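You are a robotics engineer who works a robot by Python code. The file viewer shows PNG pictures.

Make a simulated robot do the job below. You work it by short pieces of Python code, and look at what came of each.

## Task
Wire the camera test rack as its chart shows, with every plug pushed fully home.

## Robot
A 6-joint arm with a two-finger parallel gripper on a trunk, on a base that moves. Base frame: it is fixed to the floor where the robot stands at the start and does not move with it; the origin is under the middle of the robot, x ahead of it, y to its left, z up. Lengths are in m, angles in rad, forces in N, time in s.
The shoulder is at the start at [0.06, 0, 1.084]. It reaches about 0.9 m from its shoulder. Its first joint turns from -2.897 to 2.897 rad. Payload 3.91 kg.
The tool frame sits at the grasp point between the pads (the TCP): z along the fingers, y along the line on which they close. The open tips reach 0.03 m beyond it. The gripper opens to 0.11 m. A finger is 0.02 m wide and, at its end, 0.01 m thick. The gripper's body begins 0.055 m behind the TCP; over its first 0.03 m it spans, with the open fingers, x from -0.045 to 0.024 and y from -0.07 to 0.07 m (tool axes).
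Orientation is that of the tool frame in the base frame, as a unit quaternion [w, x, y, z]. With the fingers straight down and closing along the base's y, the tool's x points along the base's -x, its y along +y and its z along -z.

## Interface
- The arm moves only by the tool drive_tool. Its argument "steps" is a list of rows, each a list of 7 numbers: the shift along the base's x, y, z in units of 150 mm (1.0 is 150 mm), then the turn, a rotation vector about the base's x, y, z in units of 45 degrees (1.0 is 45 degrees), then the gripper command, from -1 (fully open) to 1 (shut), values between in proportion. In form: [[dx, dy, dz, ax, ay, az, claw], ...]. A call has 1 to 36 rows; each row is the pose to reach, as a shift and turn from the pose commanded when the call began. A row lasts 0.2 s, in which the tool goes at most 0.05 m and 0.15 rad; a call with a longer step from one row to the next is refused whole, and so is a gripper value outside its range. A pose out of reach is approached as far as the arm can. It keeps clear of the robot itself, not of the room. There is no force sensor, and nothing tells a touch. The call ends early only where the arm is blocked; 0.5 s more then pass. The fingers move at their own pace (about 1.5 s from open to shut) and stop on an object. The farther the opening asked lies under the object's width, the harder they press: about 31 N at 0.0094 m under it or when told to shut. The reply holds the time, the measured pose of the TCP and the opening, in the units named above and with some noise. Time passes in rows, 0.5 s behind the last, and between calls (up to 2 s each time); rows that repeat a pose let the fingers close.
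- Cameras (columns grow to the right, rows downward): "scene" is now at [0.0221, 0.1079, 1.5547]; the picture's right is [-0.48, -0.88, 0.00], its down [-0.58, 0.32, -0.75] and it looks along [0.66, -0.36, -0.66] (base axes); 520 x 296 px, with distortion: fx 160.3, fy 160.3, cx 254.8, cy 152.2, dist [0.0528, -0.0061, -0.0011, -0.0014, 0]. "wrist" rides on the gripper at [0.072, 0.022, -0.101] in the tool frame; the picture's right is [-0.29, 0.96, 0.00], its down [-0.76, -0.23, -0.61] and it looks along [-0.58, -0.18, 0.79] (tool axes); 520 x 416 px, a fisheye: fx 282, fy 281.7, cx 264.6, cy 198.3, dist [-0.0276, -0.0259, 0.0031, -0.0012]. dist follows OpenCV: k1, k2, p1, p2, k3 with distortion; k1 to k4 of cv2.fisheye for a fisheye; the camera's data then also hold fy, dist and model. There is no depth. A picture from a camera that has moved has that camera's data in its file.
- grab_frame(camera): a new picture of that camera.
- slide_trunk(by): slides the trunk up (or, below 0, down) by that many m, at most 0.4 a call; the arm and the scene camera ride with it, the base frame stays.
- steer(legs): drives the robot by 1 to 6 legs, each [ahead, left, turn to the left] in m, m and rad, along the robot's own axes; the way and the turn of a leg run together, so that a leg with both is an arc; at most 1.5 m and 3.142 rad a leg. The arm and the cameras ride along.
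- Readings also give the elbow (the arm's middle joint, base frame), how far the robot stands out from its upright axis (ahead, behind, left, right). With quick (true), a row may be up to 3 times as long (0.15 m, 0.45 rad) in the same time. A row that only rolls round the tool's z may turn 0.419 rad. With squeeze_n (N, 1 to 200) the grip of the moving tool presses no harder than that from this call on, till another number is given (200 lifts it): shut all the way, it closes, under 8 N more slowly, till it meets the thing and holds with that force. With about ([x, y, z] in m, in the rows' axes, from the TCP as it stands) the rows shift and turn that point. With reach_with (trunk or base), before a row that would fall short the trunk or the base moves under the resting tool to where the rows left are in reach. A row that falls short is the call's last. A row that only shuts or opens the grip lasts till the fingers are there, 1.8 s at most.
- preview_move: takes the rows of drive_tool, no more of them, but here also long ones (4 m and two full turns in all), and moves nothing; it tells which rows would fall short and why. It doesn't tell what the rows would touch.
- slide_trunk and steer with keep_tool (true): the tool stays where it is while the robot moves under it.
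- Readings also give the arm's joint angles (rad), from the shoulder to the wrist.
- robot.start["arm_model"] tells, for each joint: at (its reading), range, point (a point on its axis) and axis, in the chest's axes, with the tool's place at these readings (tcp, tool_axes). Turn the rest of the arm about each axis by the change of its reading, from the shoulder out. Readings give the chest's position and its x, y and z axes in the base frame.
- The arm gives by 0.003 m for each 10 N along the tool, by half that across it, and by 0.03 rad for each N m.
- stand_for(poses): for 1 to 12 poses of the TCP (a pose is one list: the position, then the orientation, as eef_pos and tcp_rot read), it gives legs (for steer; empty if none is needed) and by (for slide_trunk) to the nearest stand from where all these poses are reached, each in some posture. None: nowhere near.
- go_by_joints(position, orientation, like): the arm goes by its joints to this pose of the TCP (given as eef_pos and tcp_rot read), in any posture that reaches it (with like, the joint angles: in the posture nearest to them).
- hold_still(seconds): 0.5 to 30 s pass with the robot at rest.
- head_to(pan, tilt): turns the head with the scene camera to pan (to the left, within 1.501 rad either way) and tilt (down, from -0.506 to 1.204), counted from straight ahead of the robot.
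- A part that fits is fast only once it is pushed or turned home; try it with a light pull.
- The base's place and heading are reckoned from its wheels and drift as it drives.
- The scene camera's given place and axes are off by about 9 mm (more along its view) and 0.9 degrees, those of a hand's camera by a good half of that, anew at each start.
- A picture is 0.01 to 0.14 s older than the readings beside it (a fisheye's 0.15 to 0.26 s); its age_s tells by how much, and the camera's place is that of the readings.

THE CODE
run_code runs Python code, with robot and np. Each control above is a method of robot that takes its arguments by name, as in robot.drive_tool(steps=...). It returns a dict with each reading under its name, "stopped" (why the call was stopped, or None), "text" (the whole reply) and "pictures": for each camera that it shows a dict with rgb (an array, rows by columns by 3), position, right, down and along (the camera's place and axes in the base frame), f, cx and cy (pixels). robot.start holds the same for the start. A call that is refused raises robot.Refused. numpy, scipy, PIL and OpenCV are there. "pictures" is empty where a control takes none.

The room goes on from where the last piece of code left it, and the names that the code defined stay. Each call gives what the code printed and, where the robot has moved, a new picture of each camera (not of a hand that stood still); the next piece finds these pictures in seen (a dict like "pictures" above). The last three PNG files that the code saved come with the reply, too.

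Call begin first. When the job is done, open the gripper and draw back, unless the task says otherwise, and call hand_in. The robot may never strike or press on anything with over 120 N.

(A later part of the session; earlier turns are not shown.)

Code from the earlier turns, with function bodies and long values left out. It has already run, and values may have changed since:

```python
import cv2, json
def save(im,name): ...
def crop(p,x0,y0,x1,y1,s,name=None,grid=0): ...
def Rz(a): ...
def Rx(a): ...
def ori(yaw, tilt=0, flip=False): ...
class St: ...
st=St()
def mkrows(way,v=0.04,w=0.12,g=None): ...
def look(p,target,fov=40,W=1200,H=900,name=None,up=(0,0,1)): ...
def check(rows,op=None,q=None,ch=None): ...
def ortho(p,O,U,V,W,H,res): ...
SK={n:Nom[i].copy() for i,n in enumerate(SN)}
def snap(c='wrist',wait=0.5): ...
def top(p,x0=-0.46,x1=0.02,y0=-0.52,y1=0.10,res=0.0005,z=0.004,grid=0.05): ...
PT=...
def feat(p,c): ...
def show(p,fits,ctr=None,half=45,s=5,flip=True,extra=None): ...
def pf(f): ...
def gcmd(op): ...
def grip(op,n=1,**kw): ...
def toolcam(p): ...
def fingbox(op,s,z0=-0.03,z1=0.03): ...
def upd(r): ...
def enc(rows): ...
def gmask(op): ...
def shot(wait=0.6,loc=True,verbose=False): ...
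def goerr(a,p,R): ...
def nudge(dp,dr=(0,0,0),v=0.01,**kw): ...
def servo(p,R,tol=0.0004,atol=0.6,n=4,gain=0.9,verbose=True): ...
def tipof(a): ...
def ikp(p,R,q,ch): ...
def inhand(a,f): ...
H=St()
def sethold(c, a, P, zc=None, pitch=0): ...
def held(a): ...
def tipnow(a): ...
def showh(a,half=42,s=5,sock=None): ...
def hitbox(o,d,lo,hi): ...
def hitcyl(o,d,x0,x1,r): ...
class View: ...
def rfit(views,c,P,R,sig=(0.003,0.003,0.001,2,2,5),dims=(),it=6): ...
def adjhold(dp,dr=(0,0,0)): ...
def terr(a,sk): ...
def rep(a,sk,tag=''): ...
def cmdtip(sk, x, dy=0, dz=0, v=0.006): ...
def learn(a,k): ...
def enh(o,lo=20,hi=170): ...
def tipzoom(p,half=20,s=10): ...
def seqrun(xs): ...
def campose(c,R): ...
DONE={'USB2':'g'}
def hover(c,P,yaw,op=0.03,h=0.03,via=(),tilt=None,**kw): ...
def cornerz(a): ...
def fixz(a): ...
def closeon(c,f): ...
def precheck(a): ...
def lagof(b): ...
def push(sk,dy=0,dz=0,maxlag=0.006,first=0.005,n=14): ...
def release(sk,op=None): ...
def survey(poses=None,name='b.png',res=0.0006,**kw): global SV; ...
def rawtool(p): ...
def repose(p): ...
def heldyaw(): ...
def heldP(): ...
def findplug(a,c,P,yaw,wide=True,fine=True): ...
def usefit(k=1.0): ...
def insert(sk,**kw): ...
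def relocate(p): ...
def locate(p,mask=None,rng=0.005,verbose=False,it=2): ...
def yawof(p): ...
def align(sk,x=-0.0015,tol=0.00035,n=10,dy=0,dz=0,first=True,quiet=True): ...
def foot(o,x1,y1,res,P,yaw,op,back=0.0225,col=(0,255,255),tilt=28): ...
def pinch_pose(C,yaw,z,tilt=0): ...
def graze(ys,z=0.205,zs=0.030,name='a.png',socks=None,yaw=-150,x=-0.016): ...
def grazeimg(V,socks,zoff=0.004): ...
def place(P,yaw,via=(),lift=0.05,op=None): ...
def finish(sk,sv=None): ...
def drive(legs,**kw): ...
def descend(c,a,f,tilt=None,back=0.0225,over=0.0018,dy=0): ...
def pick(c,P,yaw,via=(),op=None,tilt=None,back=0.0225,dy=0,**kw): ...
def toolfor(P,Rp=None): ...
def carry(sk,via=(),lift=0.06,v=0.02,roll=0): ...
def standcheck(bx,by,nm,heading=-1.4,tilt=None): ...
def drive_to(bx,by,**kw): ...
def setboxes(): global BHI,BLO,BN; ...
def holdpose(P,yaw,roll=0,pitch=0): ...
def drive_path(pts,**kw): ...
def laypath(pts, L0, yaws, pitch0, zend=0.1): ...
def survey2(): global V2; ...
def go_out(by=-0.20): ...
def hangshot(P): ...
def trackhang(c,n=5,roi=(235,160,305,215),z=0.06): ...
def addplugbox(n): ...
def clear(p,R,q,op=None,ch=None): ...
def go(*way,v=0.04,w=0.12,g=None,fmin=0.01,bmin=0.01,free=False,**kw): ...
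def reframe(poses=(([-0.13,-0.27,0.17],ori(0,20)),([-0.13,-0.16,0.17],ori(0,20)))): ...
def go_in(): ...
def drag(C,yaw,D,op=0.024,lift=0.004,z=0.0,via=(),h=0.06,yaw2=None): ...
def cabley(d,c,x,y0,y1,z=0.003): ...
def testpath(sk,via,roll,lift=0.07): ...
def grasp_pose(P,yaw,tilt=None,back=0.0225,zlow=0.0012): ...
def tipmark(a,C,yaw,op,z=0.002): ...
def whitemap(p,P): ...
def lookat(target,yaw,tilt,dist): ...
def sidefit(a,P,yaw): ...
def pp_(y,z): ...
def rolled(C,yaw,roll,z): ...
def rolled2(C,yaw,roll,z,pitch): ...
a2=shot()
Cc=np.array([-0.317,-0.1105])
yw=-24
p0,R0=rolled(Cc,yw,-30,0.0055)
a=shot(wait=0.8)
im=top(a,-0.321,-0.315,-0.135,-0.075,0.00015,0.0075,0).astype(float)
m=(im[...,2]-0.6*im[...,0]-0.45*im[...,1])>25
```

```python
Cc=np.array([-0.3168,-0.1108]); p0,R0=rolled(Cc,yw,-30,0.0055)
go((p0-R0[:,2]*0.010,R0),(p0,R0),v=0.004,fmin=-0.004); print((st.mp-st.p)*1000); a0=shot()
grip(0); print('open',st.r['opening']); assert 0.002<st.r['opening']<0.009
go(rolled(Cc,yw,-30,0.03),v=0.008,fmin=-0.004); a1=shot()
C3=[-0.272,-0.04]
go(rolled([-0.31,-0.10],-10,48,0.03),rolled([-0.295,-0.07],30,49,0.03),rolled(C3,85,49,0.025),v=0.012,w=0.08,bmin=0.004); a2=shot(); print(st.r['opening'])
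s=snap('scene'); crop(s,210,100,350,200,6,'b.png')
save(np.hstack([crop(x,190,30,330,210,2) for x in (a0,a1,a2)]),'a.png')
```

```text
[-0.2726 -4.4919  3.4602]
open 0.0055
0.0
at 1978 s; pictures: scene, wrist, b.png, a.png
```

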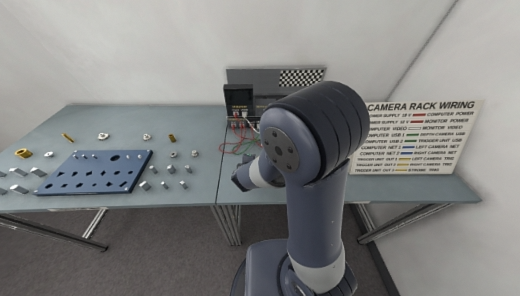

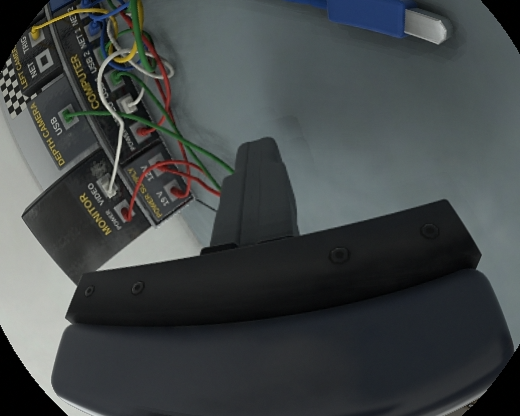

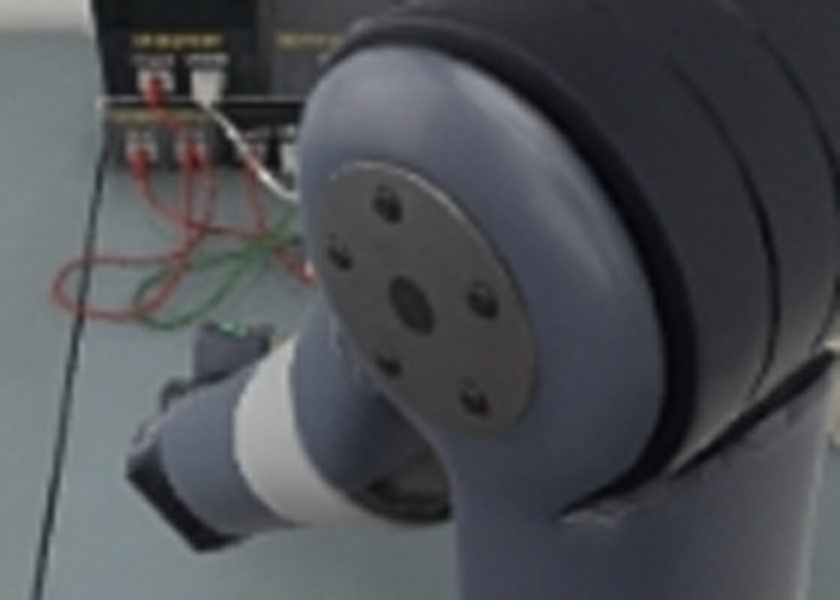

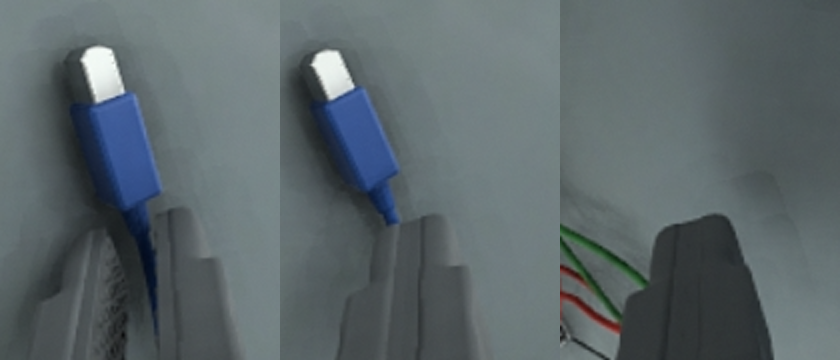

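```python
go(rolled([-0.272,-0.04],85,49,0.07),rolled([-0.295,-0.07],20,49,0.07),rolled([-0.30,-0.10],-10,40,0.07),rolled([-0.305,-0.115],-24,0,0.06),v=0.02,w=0.1,g=gcmd(0.012)); a=shot(wait=0.8)
def uprightfit(a,z=0.0075):
    x0,x1,y0,y1,res=-0.40,-0.26,-0.20,-0.02,0.0002
    im=top(a,x0,x1,y0,y1,res,z,0).astype(np.float32); m=((im[...,2]-0.6*im[...,0]-0.45*im[...,1])>25).astype(np.uint8)
    m=cv2.morphologyEx(m,cv2.MORPH_OPEN,cv2.getStructuringElement(cv2.MORPH_ELLIPSE,(45,45)))
    cs,_=cv2.findContours(m,cv2.RETR_EXTERNAL,cv2.CHAIN_APPROX_NONE); c=max(cs,key=cv2.contourArea); r=cv2.minAreaRect(c); B=cv2.boxPoints(r)
    Q=np.c_[x1-B[:,1]*res,y1-B[:,0]*res]; e=[Q[1]-Q[0],Q[2]-Q[1]]; k=int(np.linalg.norm(e[1])>np.linalg.norm(e[0])); d=e[k]/np.linalg.norm(e[k]); d=d if d[0]>0 else -d
    print('centre',Q.mean(0).round(4),'size',[round(np.linalg.norm(x)*1000,1) for x in e],'hand yaw',round(np.degrees(np.arctan2(d[1],d[0])),1))
    return Q.mean(0),d
c_,d_=uprightfit(a)
save(top(a,-0.38,-0.29,-0.15,-0.06,0.00015,0.0075,0.01),'b.png')
```

```text
centre [-0.3425 -0.0989] size [np.float32(32.3), np.float32(14.9)] hand yaw -19.7
at 1985 s; pictures: scene, wrist, b.png
```

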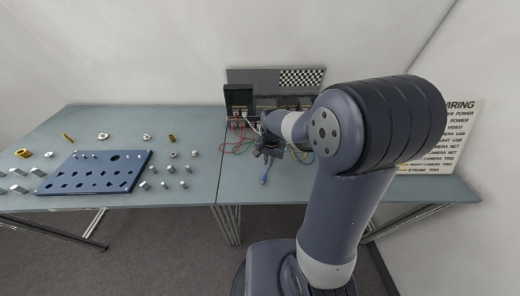

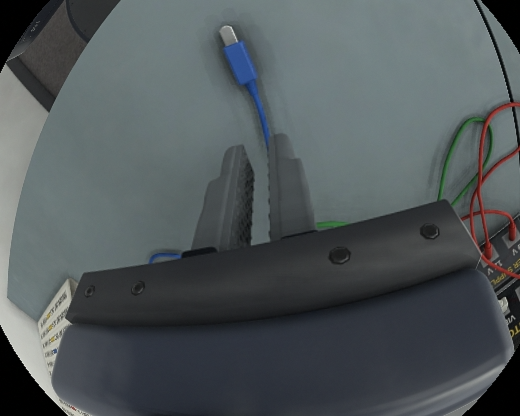

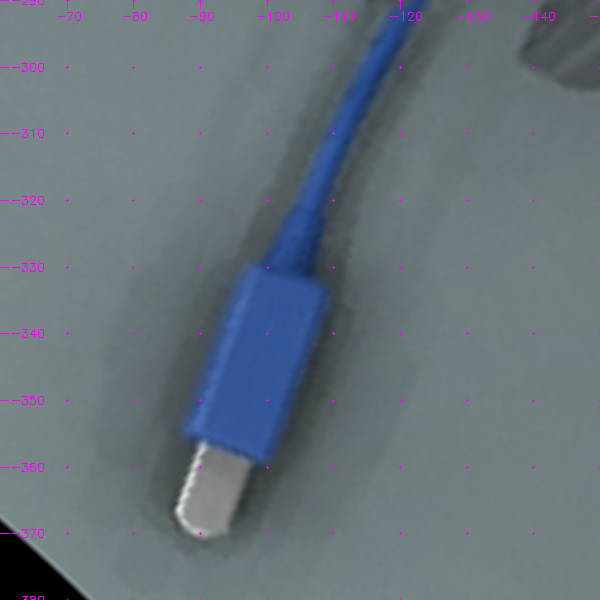

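```python
Cc=np.array([-0.3192,-0.107]); yw=-19.5; p0,R0=rolled(Cc,yw,-21,0.0045)
go((p0-R0[:,2]*0.03,R0),v=0.012,w=0.1)
go((p0-R0[:,2]*0.010,R0),(p0,R0),v=0.004,fmin=-0.004); print((st.mp-st.p)*1000); a0=shot()
grip(0); print('open',st.r['opening']); assert 0.002<st.r['opening']<0.009
go(rolled(Cc,yw,-21,0.012),v=0.003,fmin=-0.004); print('open',st.r['opening']); assert 0.002<st.r['opening']<0.009
go(rolled(Cc,yw,-21,0.025),rolled([-0.31,-0.10],-10,48,0.025),v=0.01,w=0.08,bmin=0.004); a1=shot(); print('open',st.r['opening']); assert 0.002<st.r['opening']<0.009
C3=[-0.272,-0.04]
go(rolled([-0.295,-0.07],30,49,0.025),rolled(C3,85,49,0.022),v=0.012,w=0.08,bmin=0.004); a2=shot(); print(st.r['opening'])
save(np.hstack([crop(x,170,20,330,210,2) for x in (a0,a1,a2)]),'a.png')
```

```text
[-0.7054 -2.657   2.385 ]
open 0.0054
open 0.0052
open 0.0051
0.0052
at 2000 s; pictures: scene, wrist, a.png
```

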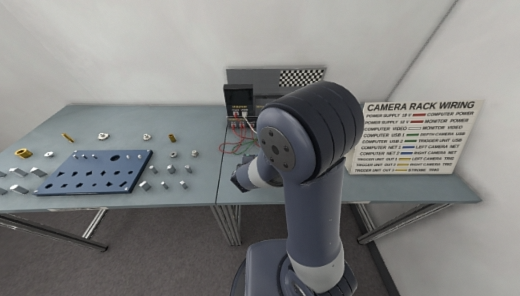

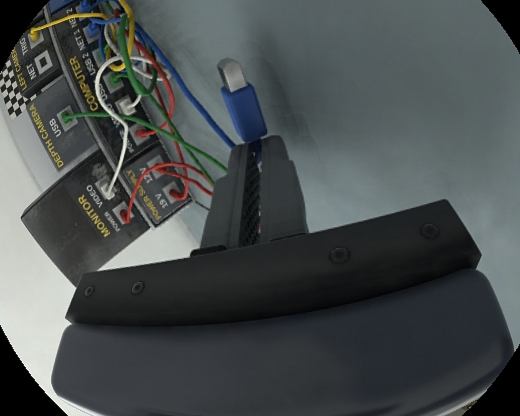

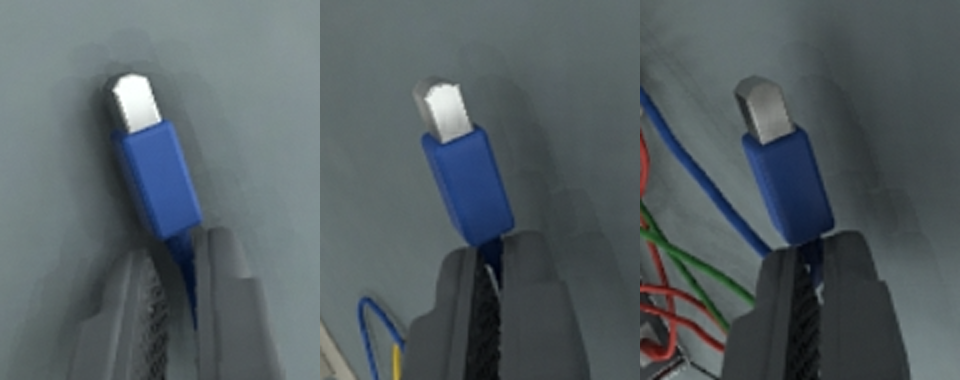

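```python
go(rolled([-0.262,-0.028],88,49,0.022),v=0.006,w=0.05,bmin=0.004); r=robot.hold_still(seconds=3); upd(r); a0=shot(); print(st.r['opening'])
C3=[-0.275,-0.047]
go(rolled(C3,55,49,0.022),v=0.006,w=0.06,bmin=0.004)
go(rolled2(C3,55,49,0.0135,9),v=0.003,w=0.04,fmin=-0.001,bmin=0.001); a1=shot(); print((st.mp-st.p)*1000)
grip(0.0095); a2=shot()
go((st.p-st.R[:,2]*0.014,None),v=0.003,fmin=-0.003,bmin=0.0)
go((st.p-st.R[:,2]*0.015+[0,0,0.03],None),v=0.01,fmin=0.0,bmin=0.003); a3=shot()
save(np.hstack([crop(x,130,0,370,210,1.5) for x in (a0,a1,a2)]),'a.png')
```

```text
0.0052
[ 1.8625  1.1868 -1.377 ]
at 2013 s; pictures: scene, wrist, a.png
```

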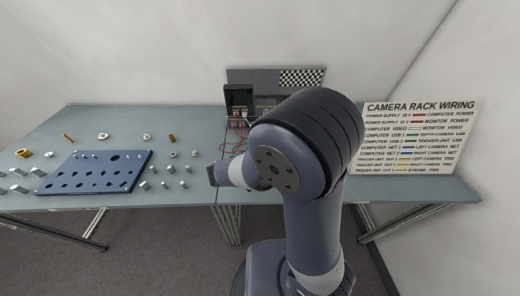

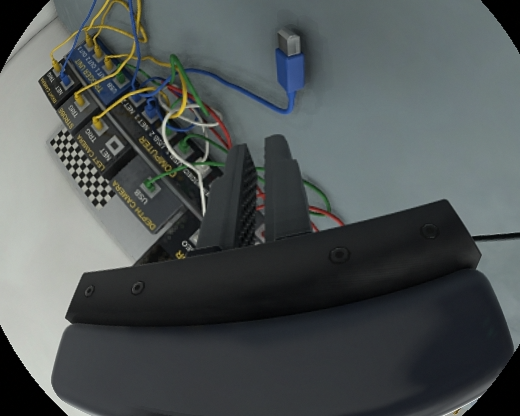

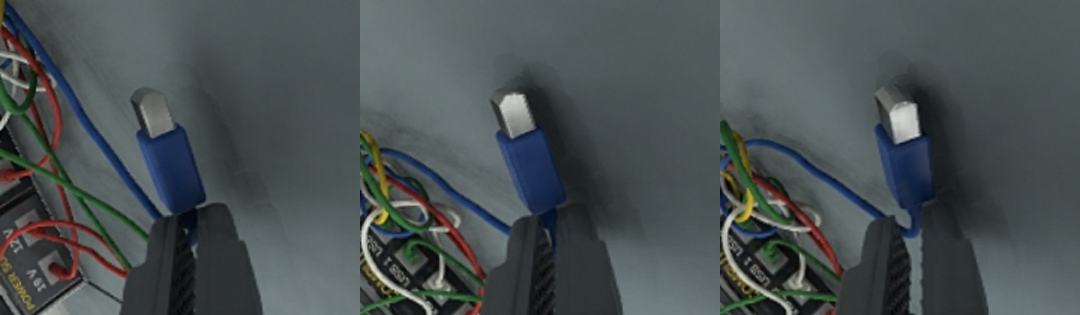

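```python
go(rolled([-0.29,-0.05],30,45,0.08),rolled([-0.28,-0.06],10,35,0.09),rolled([-0.26,-0.06],5,0,0.08),v=0.02,w=0.1); a=shot(wait=0.8)
save(top(a,-0.36,-0.24,-0.12,0.0,0.0002,0.012,0.01),'b.png')
fb=findplug(a,'b',[-0.305,-0.07],-145); pf(fb); save(show(a,[fb],half=45,s=5),'a.png')
```

```text
b P [-308.34  -72.89    6.1 ] ypr [-148.8    0.9    0. ] dims {} [(67, 114)] 3.51
at 2017 s; pictures: scene, wrist, b.png, a.png
```

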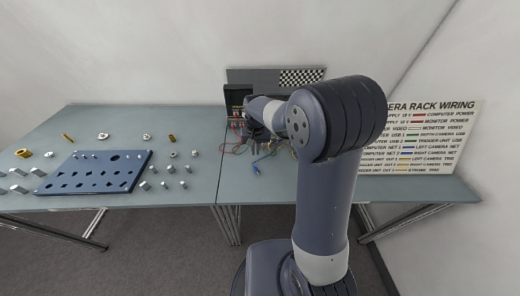

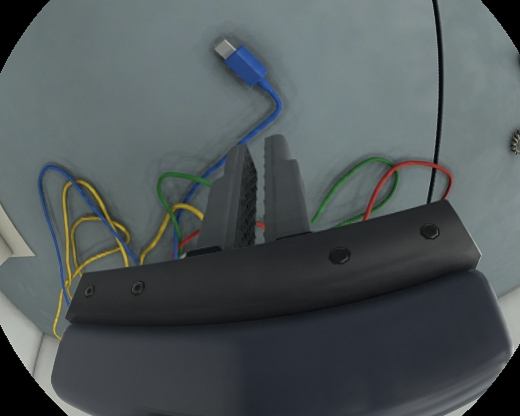

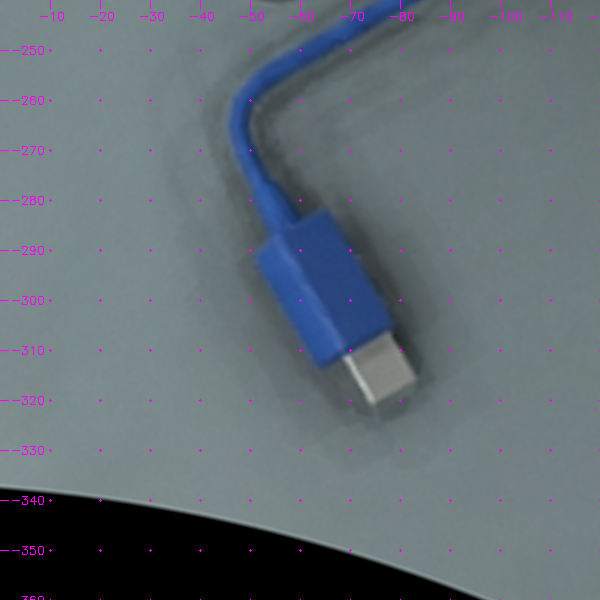

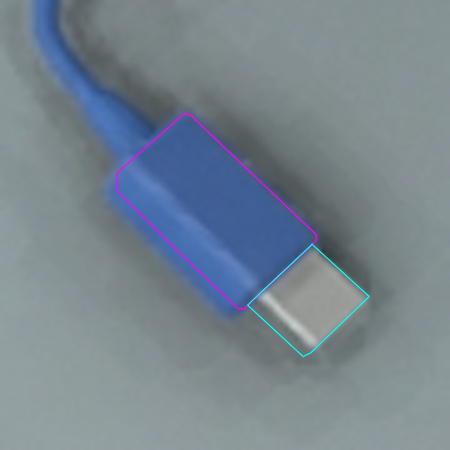

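```python
yw=30; Cc=np.array([-0.2755,-0.0525]); p0,R0=rolled(Cc,yw,-14,0.0045)
go((p0-R0[:,2]*0.04,R0),g=gcmd(0.015),v=0.015,w=0.1); grip(0.015)
go((p0-R0[:,2]*0.014,R0),v=0.008,fmin=0.003); a=shot(wait=0.8)
save(top(a,-0.325,-0.25,-0.09,-0.03,0.00015,0.009,0.01),'b.png')
```

```text
at 2021 s; pictures: scene, wrist, b.png
```

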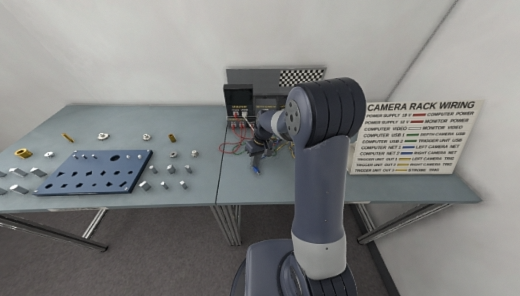

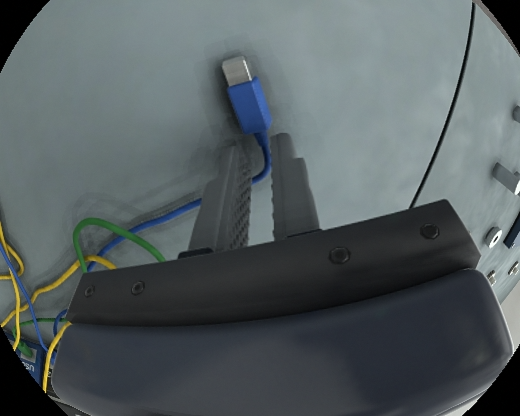

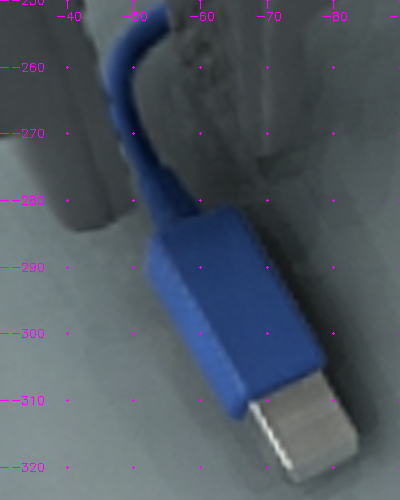

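```python
Cc=np.array([-0.2748,-0.0515]); p0,R0=rolled(Cc,yw,-14,0.0045)
go((p0-R0[:,2]*0.010,R0),(p0,R0),v=0.004,fmin=-0.004); print((st.mp-st.p)*1000); a0=shot()
grip(0); print('open',st.r['opening']); assert 0.002<st.r['opening']<0.009
go(rolled(Cc,yw,-14,0.014),v=0.003,fmin=-0.004); print('open',st.r['opening']); assert 0.002<st.r['opening']<0.009
way=[rolled(Cc,yw,20,0.016),rolled([-0.262,-0.030],75,20,0.014)]
print(check(mkrows(way,0.006,0.06)))
go(*way,v=0.006,w=0.06,fmin=0.002,bmin=0.004); a1=shot(); print('open',st.r['opening'])
C3=[-0.277,-0.05]
go(rolled(C3,40,20,0.014),v=0.006,w=0.06,fmin=0.002,bmin=0.004)
go(rolled2(C3,40,18,0.006,2),v=0.003,w=0.04,fmin=-0.001,bmin=0.001); a2=shot(); print((st.mp-st.p)*1000)
grip(0.016)
go((st.p-st.R[:,2]*0.02,None),v=0.004,fmin=-0.003); go(rolled([-0.262,-0.055],25,0,0.06),v=0.012,fmin=0.0); a=shot(wait=0.8)
save(np.hstack([crop(x,130,0,370,210,1.5) for x in (a0,a1,a2)]),'a.png')
save(top(a,-0.34,-0.24,-0.11,-0.01,0.0002,0.012,0.01),'b.png')
```

```text
[ 1.2449 -0.5211  0.8346]
open 0.0058
open 0.0058
{'fobs': (0.2063, 'pDUSB'), 'fing': (0.0098, 'table'), 'body': (0.056, 'table'), 'wrist': (0.0863, 'table'), 'arm': (0.175, 'table'), 'jm': 0.911, 'err': 0.0, 'dq': 0.07, 'q': array([-0.53,  0.52,  0.  ,  1.74, -0.39,  0.66, -0.51])}
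open 0.0058
[-1.6104 -0.1383 -0.5135]
at 2038 s; pictures: scene, wrist, a.png, b.png
```

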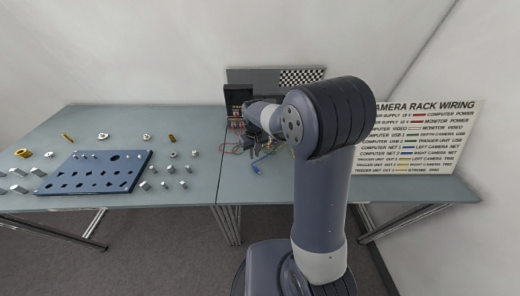

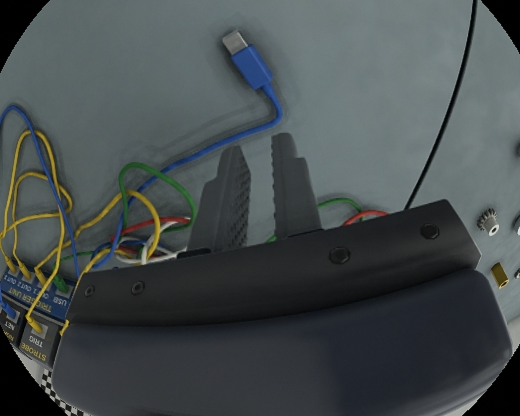

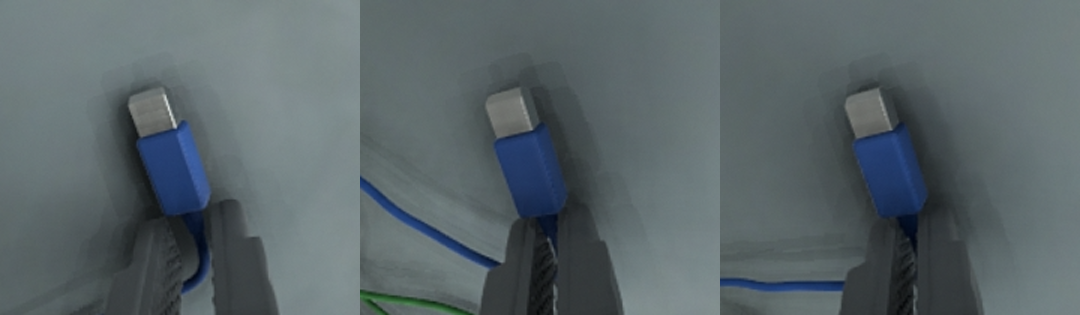

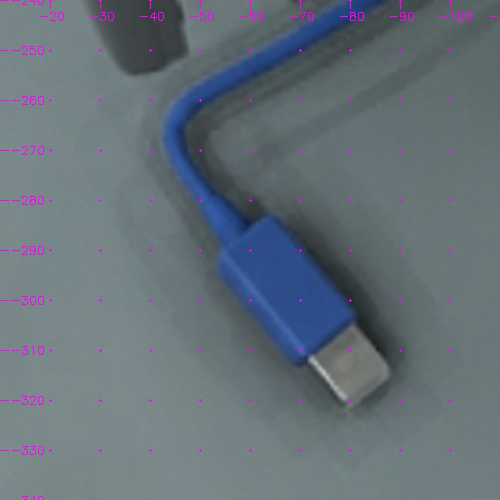

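```python
fb=findplug(a,'b',[-0.308,-0.075],-142); pf(fb); atop=a
Pb=fb['P']-0.012*fb['R'][:,0]
go(([-0.27,-0.07,0.14],ori(-20,10)),lookat(Pb,-52,35,0.17),v=0.025); a1=shot(wait=0.8)
ff=rfit([atop,a1],'b',fb['P'],Rz(fb['ypr'][0]),sig=(.003,.003,.003,20,10,5),it=8); pf(ff)
save(np.hstack([show(atop,[fb],half=45,s=5),show(a1,[fb],half=45,s=5)]),'a.png')
save(look(a1,Pb,fov=25,W=700,H=450),'b.png')
```

```text
b P [-307.61  -75.99    6.1 ] ypr [-140.     1.1    0. ] dims {} [(111, 126)] 2.73
b P [-307.29  -75.43    6.2 ] ypr [-140.4    0.1   -4.7] dims {} [0.12, 0.14, 0.22, 1.4, 0.7, 0.5] 2.84
at 2042 s; pictures: scene, wrist, a.png, b.png
```

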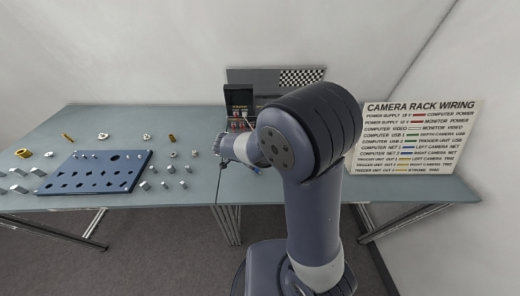

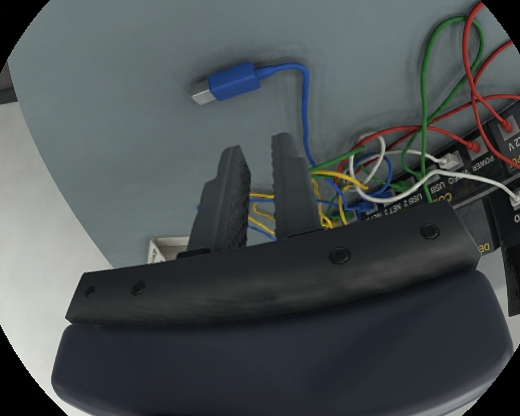

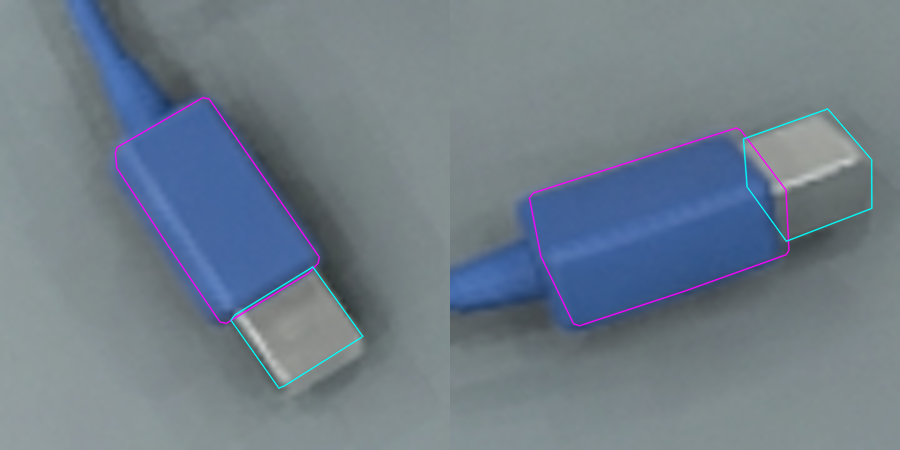

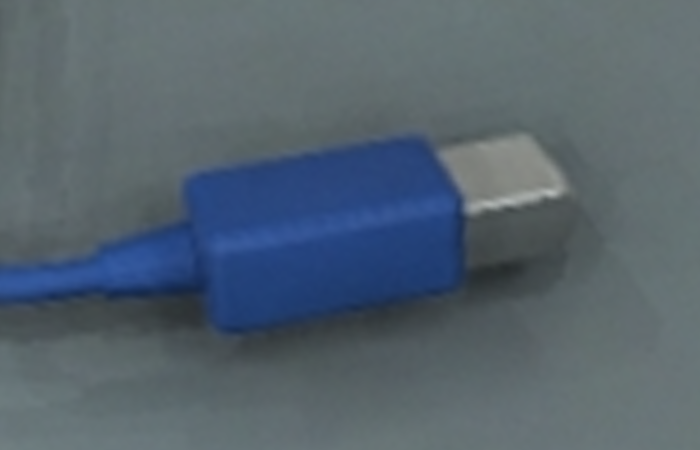

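```python
via=[([-0.29,-0.04,0.15],ori(-80,20)),([-0.28,-0.05,0.14],ori(-120,22))]
for YOFF in (0,3,5):
    gp,gR=grasp_pose(fb['P'],fb['ypr'][0])
    c=check(mkrows([(np.array(p),R) for p,R in via]+[(gp+[0,0,0.06],gR),(gp,gR)],0.04,0.12)); print(YOFF,c)
    if c['jm']>0.055: break
try:
    pick('b',fb['P'],fb['ypr'][0],via=via)
finally:
    YOFF=0
save(np.hstack([show(H.a1,[H.f1],half=45,s=4),showh(H.a2,45,4)]),'a.png')
```

```text
0 {'fobs': (0.2049, 'pMVID'), 'fing': (0.0008, 'table'), 'body': (0.056, 'table'), 'wrist': (0.0702, 'table'), 'arm': (0.1315, 'pMVID'), 'jm': 0.107, 'err': 0.0, 'dq': 0.1, 'q': array([-0.43,  0.81,  0.  ,  1.31, -0.13,  1.49,  2.89])}
b P [-306.46  -75.76    6.1 ] ypr [-140.3   -0.9    0. ] dims {} [(116, 133)] 2.58
touch dz 0.27 in hand [-13.3  -0.9  35.9] dyaw 0.2 [(115, 141)] 2.61
open 0.0137 in-hand fit [-1.   -0.34  0.  ] [ 0.  -0.4 -0.7] 2.5
at 2051 s; pictures: scene, wrist, a.png
```

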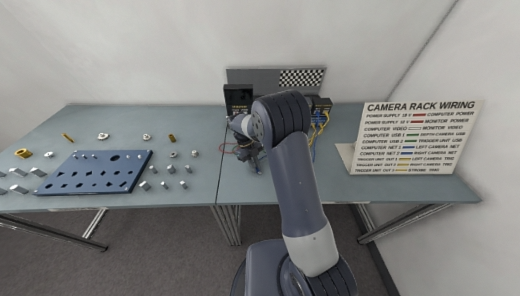

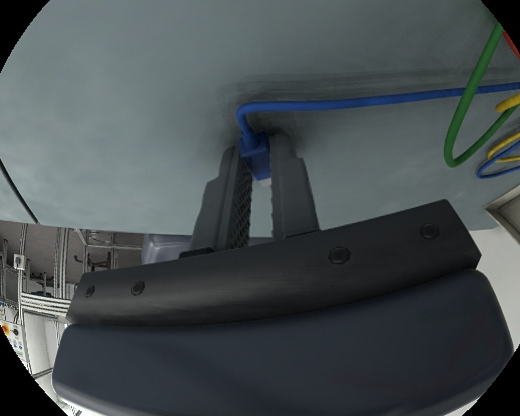

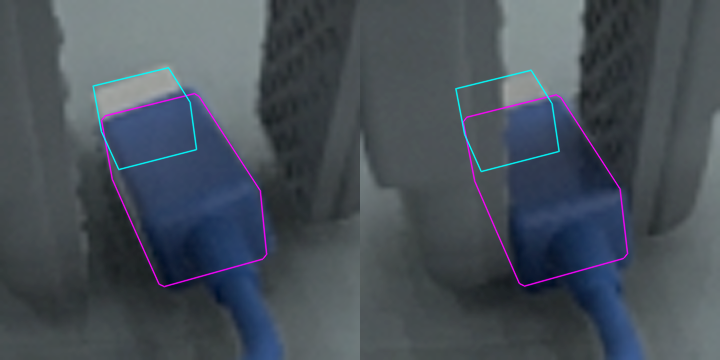

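```python
sk='LNET'; H.Rs=Rx(0)
go((st.p+[0,0,0.035],st.R),holdpose([-0.325,-0.19,0.045],-120),holdpose([-0.27,-0.235,0.085],-55),holdpose([-0.19,-0.225,0.12],-10),holdpose([-0.11,-0.216,0.122],0),v=0.015,w=0.1,fmin=-0.008,bmin=0.004)
a=shot(); precheck(a)
s=snap('scene'); crop(s,210,90,350,200,6,'a.png')
```

```text
in-hand fit now [-1.5  -0.27  0.01] [ 0.  -0.8  1.1] 3.0 open 0.0137
at 2061 s; pictures: scene, wrist, a.png
```

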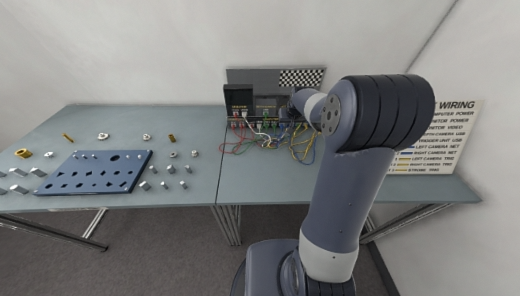

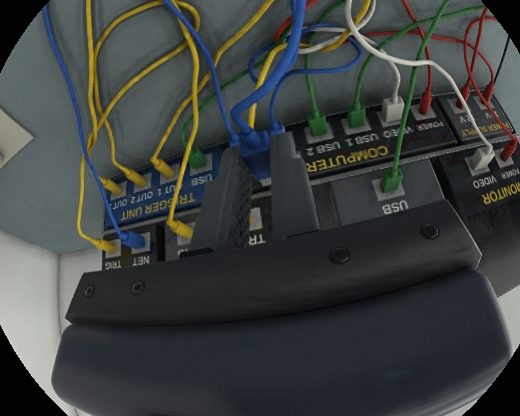

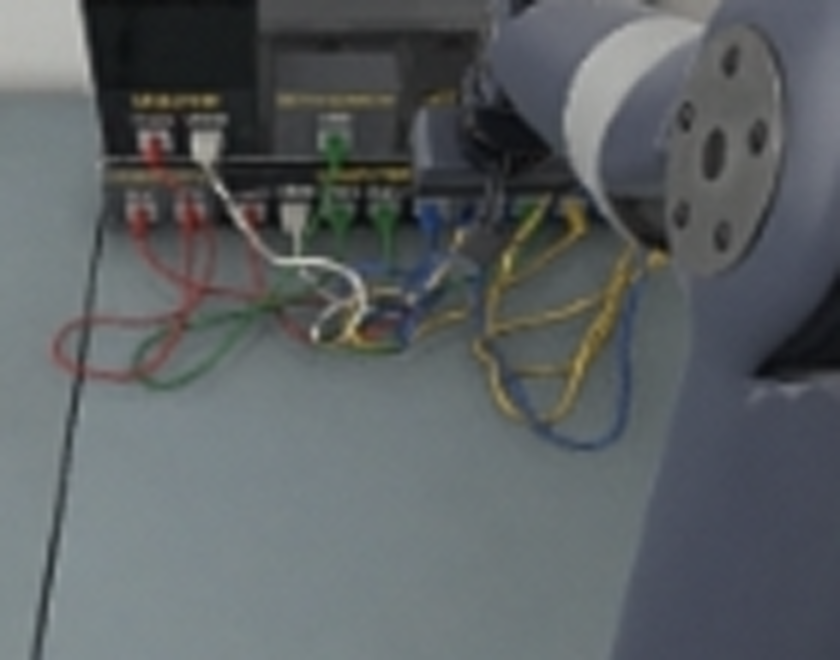

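```python
a=carry(sk,lift=0,v=0.012)
s=snap('scene'); crop(s,210,90,350,200,6,'b.png')
```

```text
{'fobs': (0.0057, 'rack'), 'fing': (0.0057, 'rack'), 'body': (0.0254, 'rack'), 'wrist': (0.0403, 'rack'), 'arm': (0.129, 'rack'), 'jm': 0.974, 'err': 0.0, 'dq': 0.07, 'q': array([ 0.  ,  0.79,  0.  ,  1.01,  0.02,  0.85, -0.04])}
   tip [-11.64  -0.64   0.41] ypr [ 0.1  0.1 -0.1] lag [-0.6 -0.1  0.2] (91, 0.037) 0.0136
in-hand fit now [-1.37  0.28 -0.  ] [ 0.  -0.8  1.5] 2.8 open 0.0136
at 2064 s; pictures: scene, wrist, a.png, b.png
```

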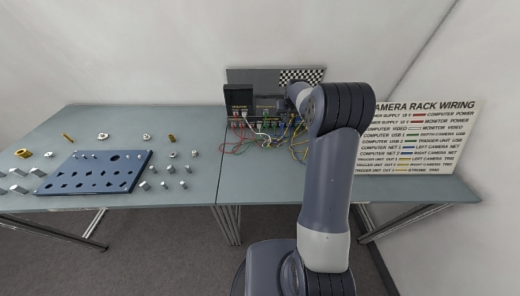

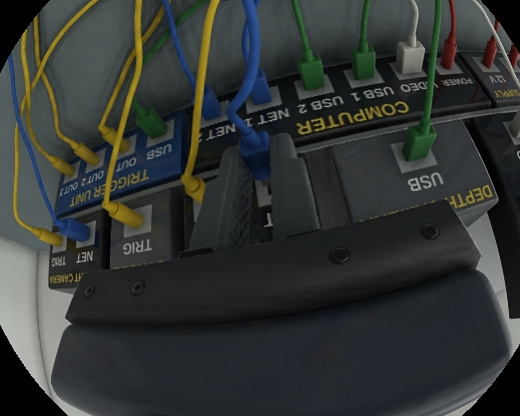

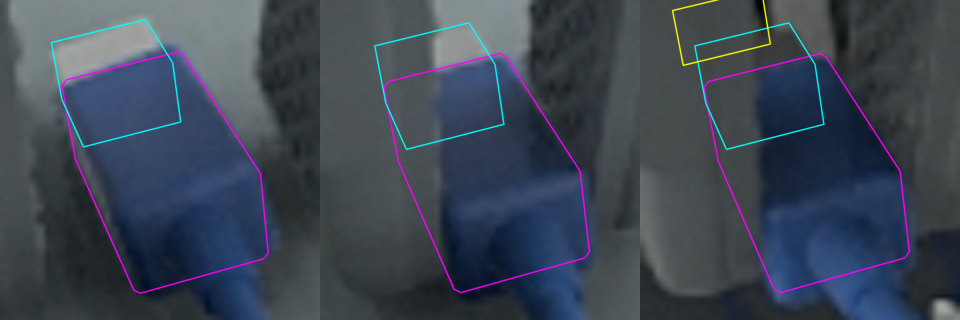

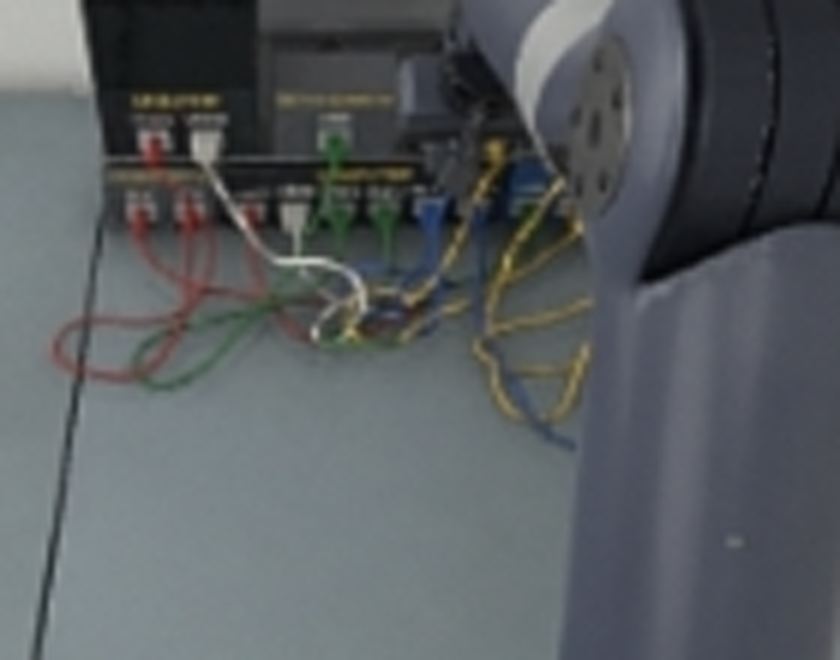

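```python
usefit(0.8); ok=insert(sk)
```

```text
x adj -0.95
  align4 tip [-0.75  0.26  0.19] ypr [-0.3 -0.3 -0.1] lag [-0.6 -0.6 -0. ] (96, 0.034) 0.0136
  push tip [2.72 0.28 0.15] ypr [-0.4 -0.  -0.2] lag [ 0.8 -0.6 -0.1] (94, 0.029) 0.0136
  push tip [ 5.15 -0.02  0.15] ypr [-0.3 -0.  -0.1] lag [ 1.4 -0.4 -0.2] (94, 0.029) 0.0136
  push tip [ 6.43 -0.03  0.17] ypr [-0.2  0.2 -0.1] lag [ 3.  -0.3 -0.5] (98, 0.033) 0.0136
  push tip [ 9.76 -0.07  0.16] ypr [-0.3  0.3 -0.1] lag [ 2.6 -0.3 -0.6] (90, 0.03) 0.0136
  push tip [11.38 -0.05  0.16] ypr [-0.3  0.4 -0.2] lag [ 3.9 -0.3 -0.8] (90, 0.035) 0.0136
  push tip [11.46 -0.05  0.12] ypr [-0.3  0.6 -0.2] lag [ 5.8 -0.3 -1. ] (88, 0.036) 0.0136
  push tip [11.46 -0.06  0.12] ypr [-0.3  0.6 -0.2] lag [ 6.  -0.3 -1.1] (88, 0.036) 0.0136
home? True
at 2078 s; pictures: scene, wrist, a.png
```

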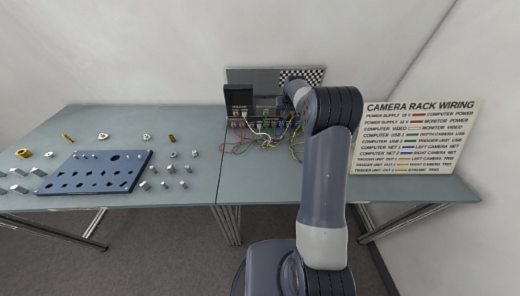

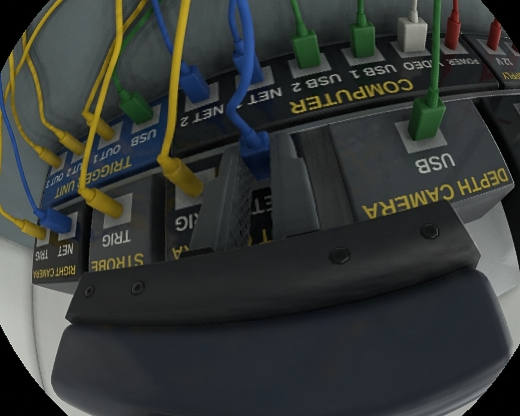

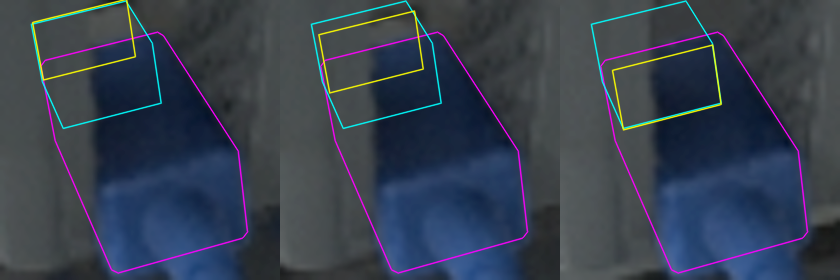

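```python
finish(sk); addplugbox(sk)
print(len(DONE),DONE)
way=[(np.array([-0.15,-0.22,0.22]),ori(-70,0)),(np.array([-0.15,-0.22,0.22]),ori(-145,-5))]
for y in (-0.12,-0.19,-0.26,-0.33,-0.40):
    c=check(mkrows(way+[campose([-0.016,y,0.265],ori(-150,-12))],0.04,0.12)); print(y,c)
for y,z in ((-0.06,0.31),(0.0,0.31),(0.05,0.31)):
    c=check(mkrows(way+[campose([-0.016,-0.13,0.31],ori(-140,-12)),campose([-0.016,y,z],ori(-140,-12))],0.04,0.12)); print(y,c)
```

```text
relax tip [11.43 -0.05  0.18] ypr [-0.2 -0.  -0.1] lag [ 1.1 -0.2 -0.2] (88, 0.032) 0.0136
20 {'USB2': 'g', 'TUSB': 'g', '19V': 'r', 'NET1': 'b', 'CVID': 'w', 'OUT1': 'y', 'OUT2': 'y', 'CPOW': 'r', 'NET2': 'b', 'USB1': 'g', 'DUSB': 'g', '12V': 'r', 'MPOW': 'r', 'OUT3': 'y', 'STRIG': 'y', 'RNET': 'b', 'RTRIG': 'y', 'LTRIG': 'y', 'MVID': 'w', 'LNET': 'b'}
-0.12 {'fobs': (0.0133, 'pDUSB'), 'fing': (0.0133, 'pDUSB'), 'body': (0.0332, 'rack'), 'wrist': (0.0676, 'rack'), 'arm': (0.1092, 'mon'), 'jm': 0.304, 'err': 0.0, 'dq': 0.15, 'q': array([-0.12,  0.83,  0.  ,  0.81,  0.09,  1.31,  2.7 ])}
-0.19 {'fobs': (0.0172, 'pLNET'), 'fing': (0.0172, 'pLNET'), 'body': (0.0332, 'rack'), 'wrist': (0.0676, 'rack'), 'arm': (0.151, 'rack'), 'jm': 0.417, 'err': 0.0, 'dq': 0.15, 'q': array([0.  , 0.82, 0.  , 0.83, 0.11, 1.31, 2.57])}
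-0.26 {'fobs': (0.0133, 'pLTRIG'), 'fing': (0.0133, 'pLTRIG'), 'body': (0.0332, 'rack'), 'wrist': (0.0676, 'rack'), 'arm': (0.151, 'rack'), 'jm': 0.417, 'err': 0.0, 'dq': 0.15, 'q': array([0.12, 0.84, 0.  , 0.79, 0.14, 1.34, 2.45])}
-0.33 {'fobs': (0.0133, 'pSTRIG'), 'fing': (0.0133, 'pSTRIG'), 'body': (0.0332, 'rack'), 'wrist': (0.0676, 'rack'), 'arm': (0.099, 'chart12'), 'jm': 0.417, 'err': 0.0, 'dq': 0.15, 'q': array([0.24, 0.89, 0.  , 0.71, 0.15, 1.39, 2.34])}
-0.4 {'fobs': (0.0133, 'pRNET'), 'fing': (0.0133, 'pRNET'), 'body': (0.0332, 'rack'), 'wrist': (0.0407, 'chart12'), 'arm': (0.0523, 'chart12'), 'jm': 0.417, 'err': 0.0, 'dq': 0.15, 'q': array([0.35, 0.97, 0.  , 0.56, 0.17, 1.48, 2.24])}
-0.06 {'fobs': (0.0475, 'rack'), 'fing': (0.0475, 'rack'), 'body': (0.0501, 'mon'), 'wrist': (0.0464, 'mon'), 'arm': (0.1172, 'mon'), 'jm': 0.39, 'err': 0.0, 'dq': 0.15, 'q': array([-0.19,  0.86,  0.  ,  0.63,  0.11,  1.47,  2.61])}
0.0 {'fobs': (0.0475, 'rack'), 'fing': (0.0475, 'rack'), 'body': (0.0115, 'mon'), 'wrist': (0.0395, 'mon'), 'arm': (0.1101, 'mon'), 'jm': 0.289, 'err': 0.0, 'dq': 0.15, 'q': array([-0.29,  0.91,  0.  ,  0.54,  0.09,  1.5 ,  2.71])}
0.05 {'fobs': (0.0475, 'rack'), 'fing': (0.0475, 'rack'), 'body': (0.0096, 'mon'), 'wrist': (0.0395, 'mon'), 'arm': (0.1101, 'mon'), 'jm': 0.208, 'err': 0.0, 'dq': 0.15, 'q': array([-0.37,  0.98,  0.  ,  0.42,  0.07,  1.55,  2.79])}
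at 2082 s; pictures: scene, wrist
```

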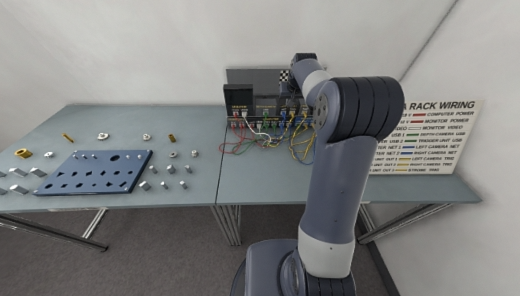

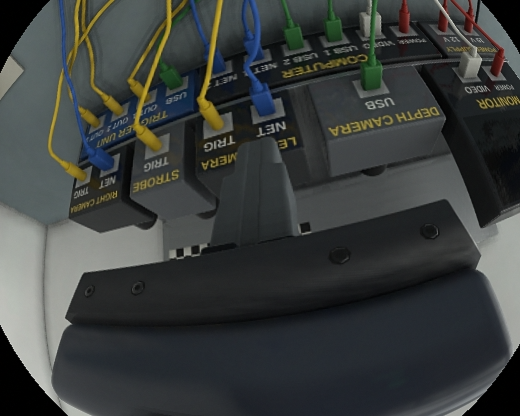

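```python
go(*way)
GV=[]
for y,z,yw_ in ((-0.415,0.28,-150),(-0.36,0.278,-150),(-0.295,0.278,-150),(-0.235,0.278,-150),(-0.16,0.278,-150),(-0.095,0.285,-145)):
    go(campose([-0.014,y,z],ori(yw_,-12))); GV.append(shot(wait=0.9,loc=False))
go(campose([-0.016,-0.10,0.32],ori(-140,-12)))
for y in (-0.04,0.02):
    go(campose([-0.016,y,0.32],ori(-140,-12))); GV.append(shot(wait=0.9,loc=False))
def gi(a,n,zoff=0.0):
    o=enh(ortho(a,[0.012,SK[n][1]+0.018,SK[n][2]+zoff],[0,-1,0],[-1,0,0],240,370,0.00015),10,210); cv2.putText(o,n,(4,360),0,.7,(255,0,255),2); return o
near=lambda n,off=0:min(GV,key=lambda a:abs(a['position'][1]-SK[n][1]-off))
save(np.vstack([np.hstack([gi(near(n),n) for n in r]) for r in (['MPOW','MVID','DUSB','LNET'],['LTRIG','STRIG','RNET','RTRIG'])]),'a.png')
save(np.hstack([GV[1]['rgb'],GV[4]['rgb']]),'b.png')
```

```text
Traceback (most recent call last):
  File "code216", line 7, in <module>
    go(campose([-0.016,y,0.32],ori(-140,-12))); GV.append(shot(wait=0.9,loc=False))
    ~~^^^^^^^^^^^^^^^^^^^^^^^^^^^^^^^^^^^^^^^^
  File "code117", line 22, in go
    raise RuntimeError('unsafe '+str(c))
RuntimeError: unsafe {'fobs': (0.0475, 'mon'), 'fing': (0.0475, 'mon'), 'body': (0.0096, 'mon'), 'wrist': (0.0439, 'mon'), 'arm': (0.1183, 'mon'), 'jm': 0.255, 'err': 0.0, 'dq': 0.06, 'q': array([-0.32,  0.93,  0.  ,  0.47,  0.08,  1.55,  2.75])}
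at 2101 s; pictures: scene, wrist
```

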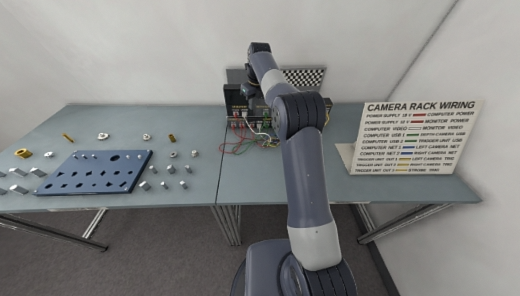

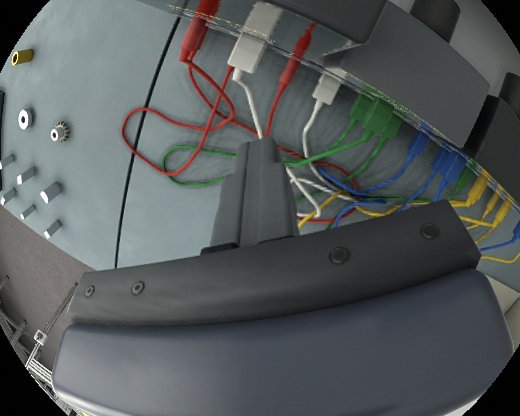

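```python
def gi(a,n,zoff=0.0):
    o=enh(ortho(a,[0.012,SK[n][1]+0.018,SK[n][2]+zoff],[0,-1,0],[-1,0,0],240,370,0.00015),10,210); cv2.putText(o,n,(4,360),0,.7,(255,0,255),2)
    for X in (0,-0.028): v=int((0.012-X)/0.00015); cv2.line(o,(0,v),(25,v),(0,255,255),1); cv2.line(o,(215,v),(240,v),(0,255,255),1)
    return o
near=lambda n,off=0:min(GV,key=lambda a:abs(a['position'][1]-SK[n][1]-off))
save(np.vstack([np.hstack([gi(near(n),n) for n in r]) for r in (['MPOW','MVID','DUSB','LNET'],['LTRIG','STRIG','RNET','RTRIG'])]),'a.png')
save(np.hstack([GV[1]['rgb'],GV[4]['rgb']]),'b.png'); print([a['position'].round(3) for a in GV])
```

```text
[array([-0.012, -0.415,  0.279]), array([-0.012, -0.359,  0.278]), array([-0.011, -0.296,  0.278]), array([-0.014, -0.235,  0.278]), array([-0.015, -0.159,  0.279]), array([-0.016, -0.093,  0.285]), array([-0.015, -0.038,  0.321])]
at 2101 s; pictures: a.png, b.png
```

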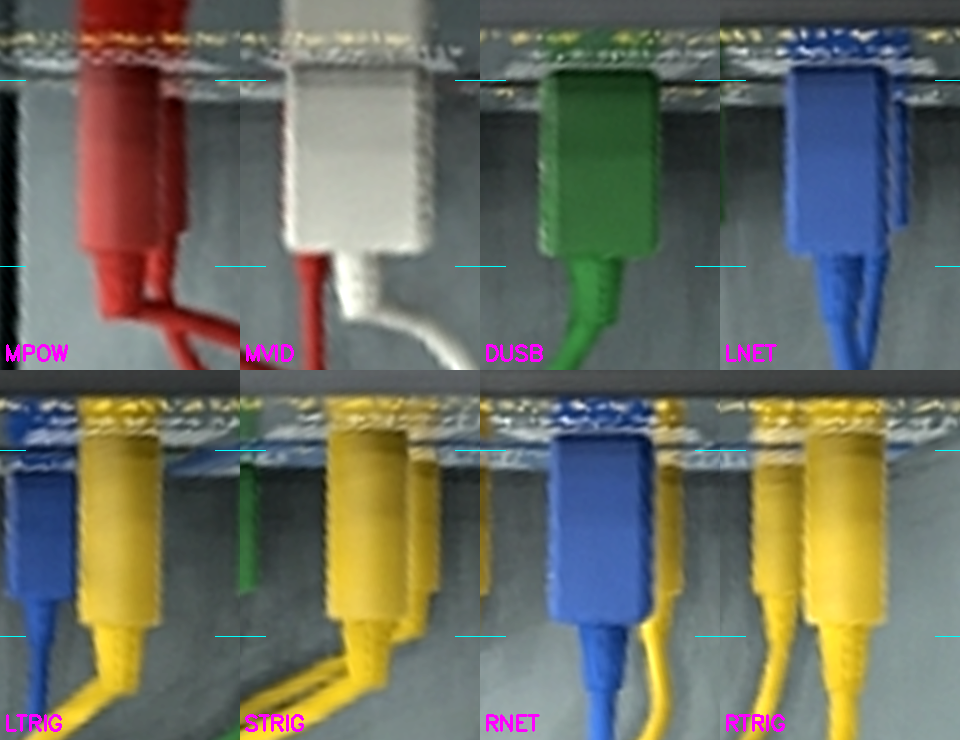

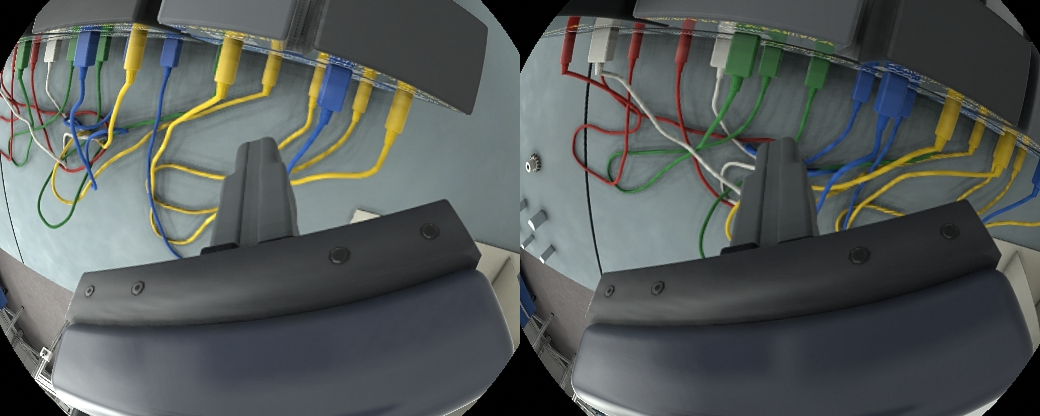

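```python
UP=[n for n in SK if SK[n][2]>0.05]; LO=[n for n in SK if SK[n][2]<0.05]
def best(n):
    sc=[]
    for a in GV:
        c=a['position']; t=(0.105-c[2])/(0.026-c[2]); y=c[1]+t*(SK[n][1]-c[1]); g=min(abs(y-SK[u][1])-PT[DONE[u]]['W']/2 for u in UP)-PT[DONE[n]]['W']/2*t
        sc.append(min(g,0.004)*20-abs(c[1]-SK[n][1]))
    return GV[int(np.argmax(sc))]
save(np.vstack([np.hstack([gi(best(n),n) for n in LO[k:k+4]]) for k in (0,4)]),'a.png')
save(np.hstack([gi(best(n),n) for n in LO[8:]]),'b.png')
```

```text
at 2101 s; pictures: a.png, b.png
```

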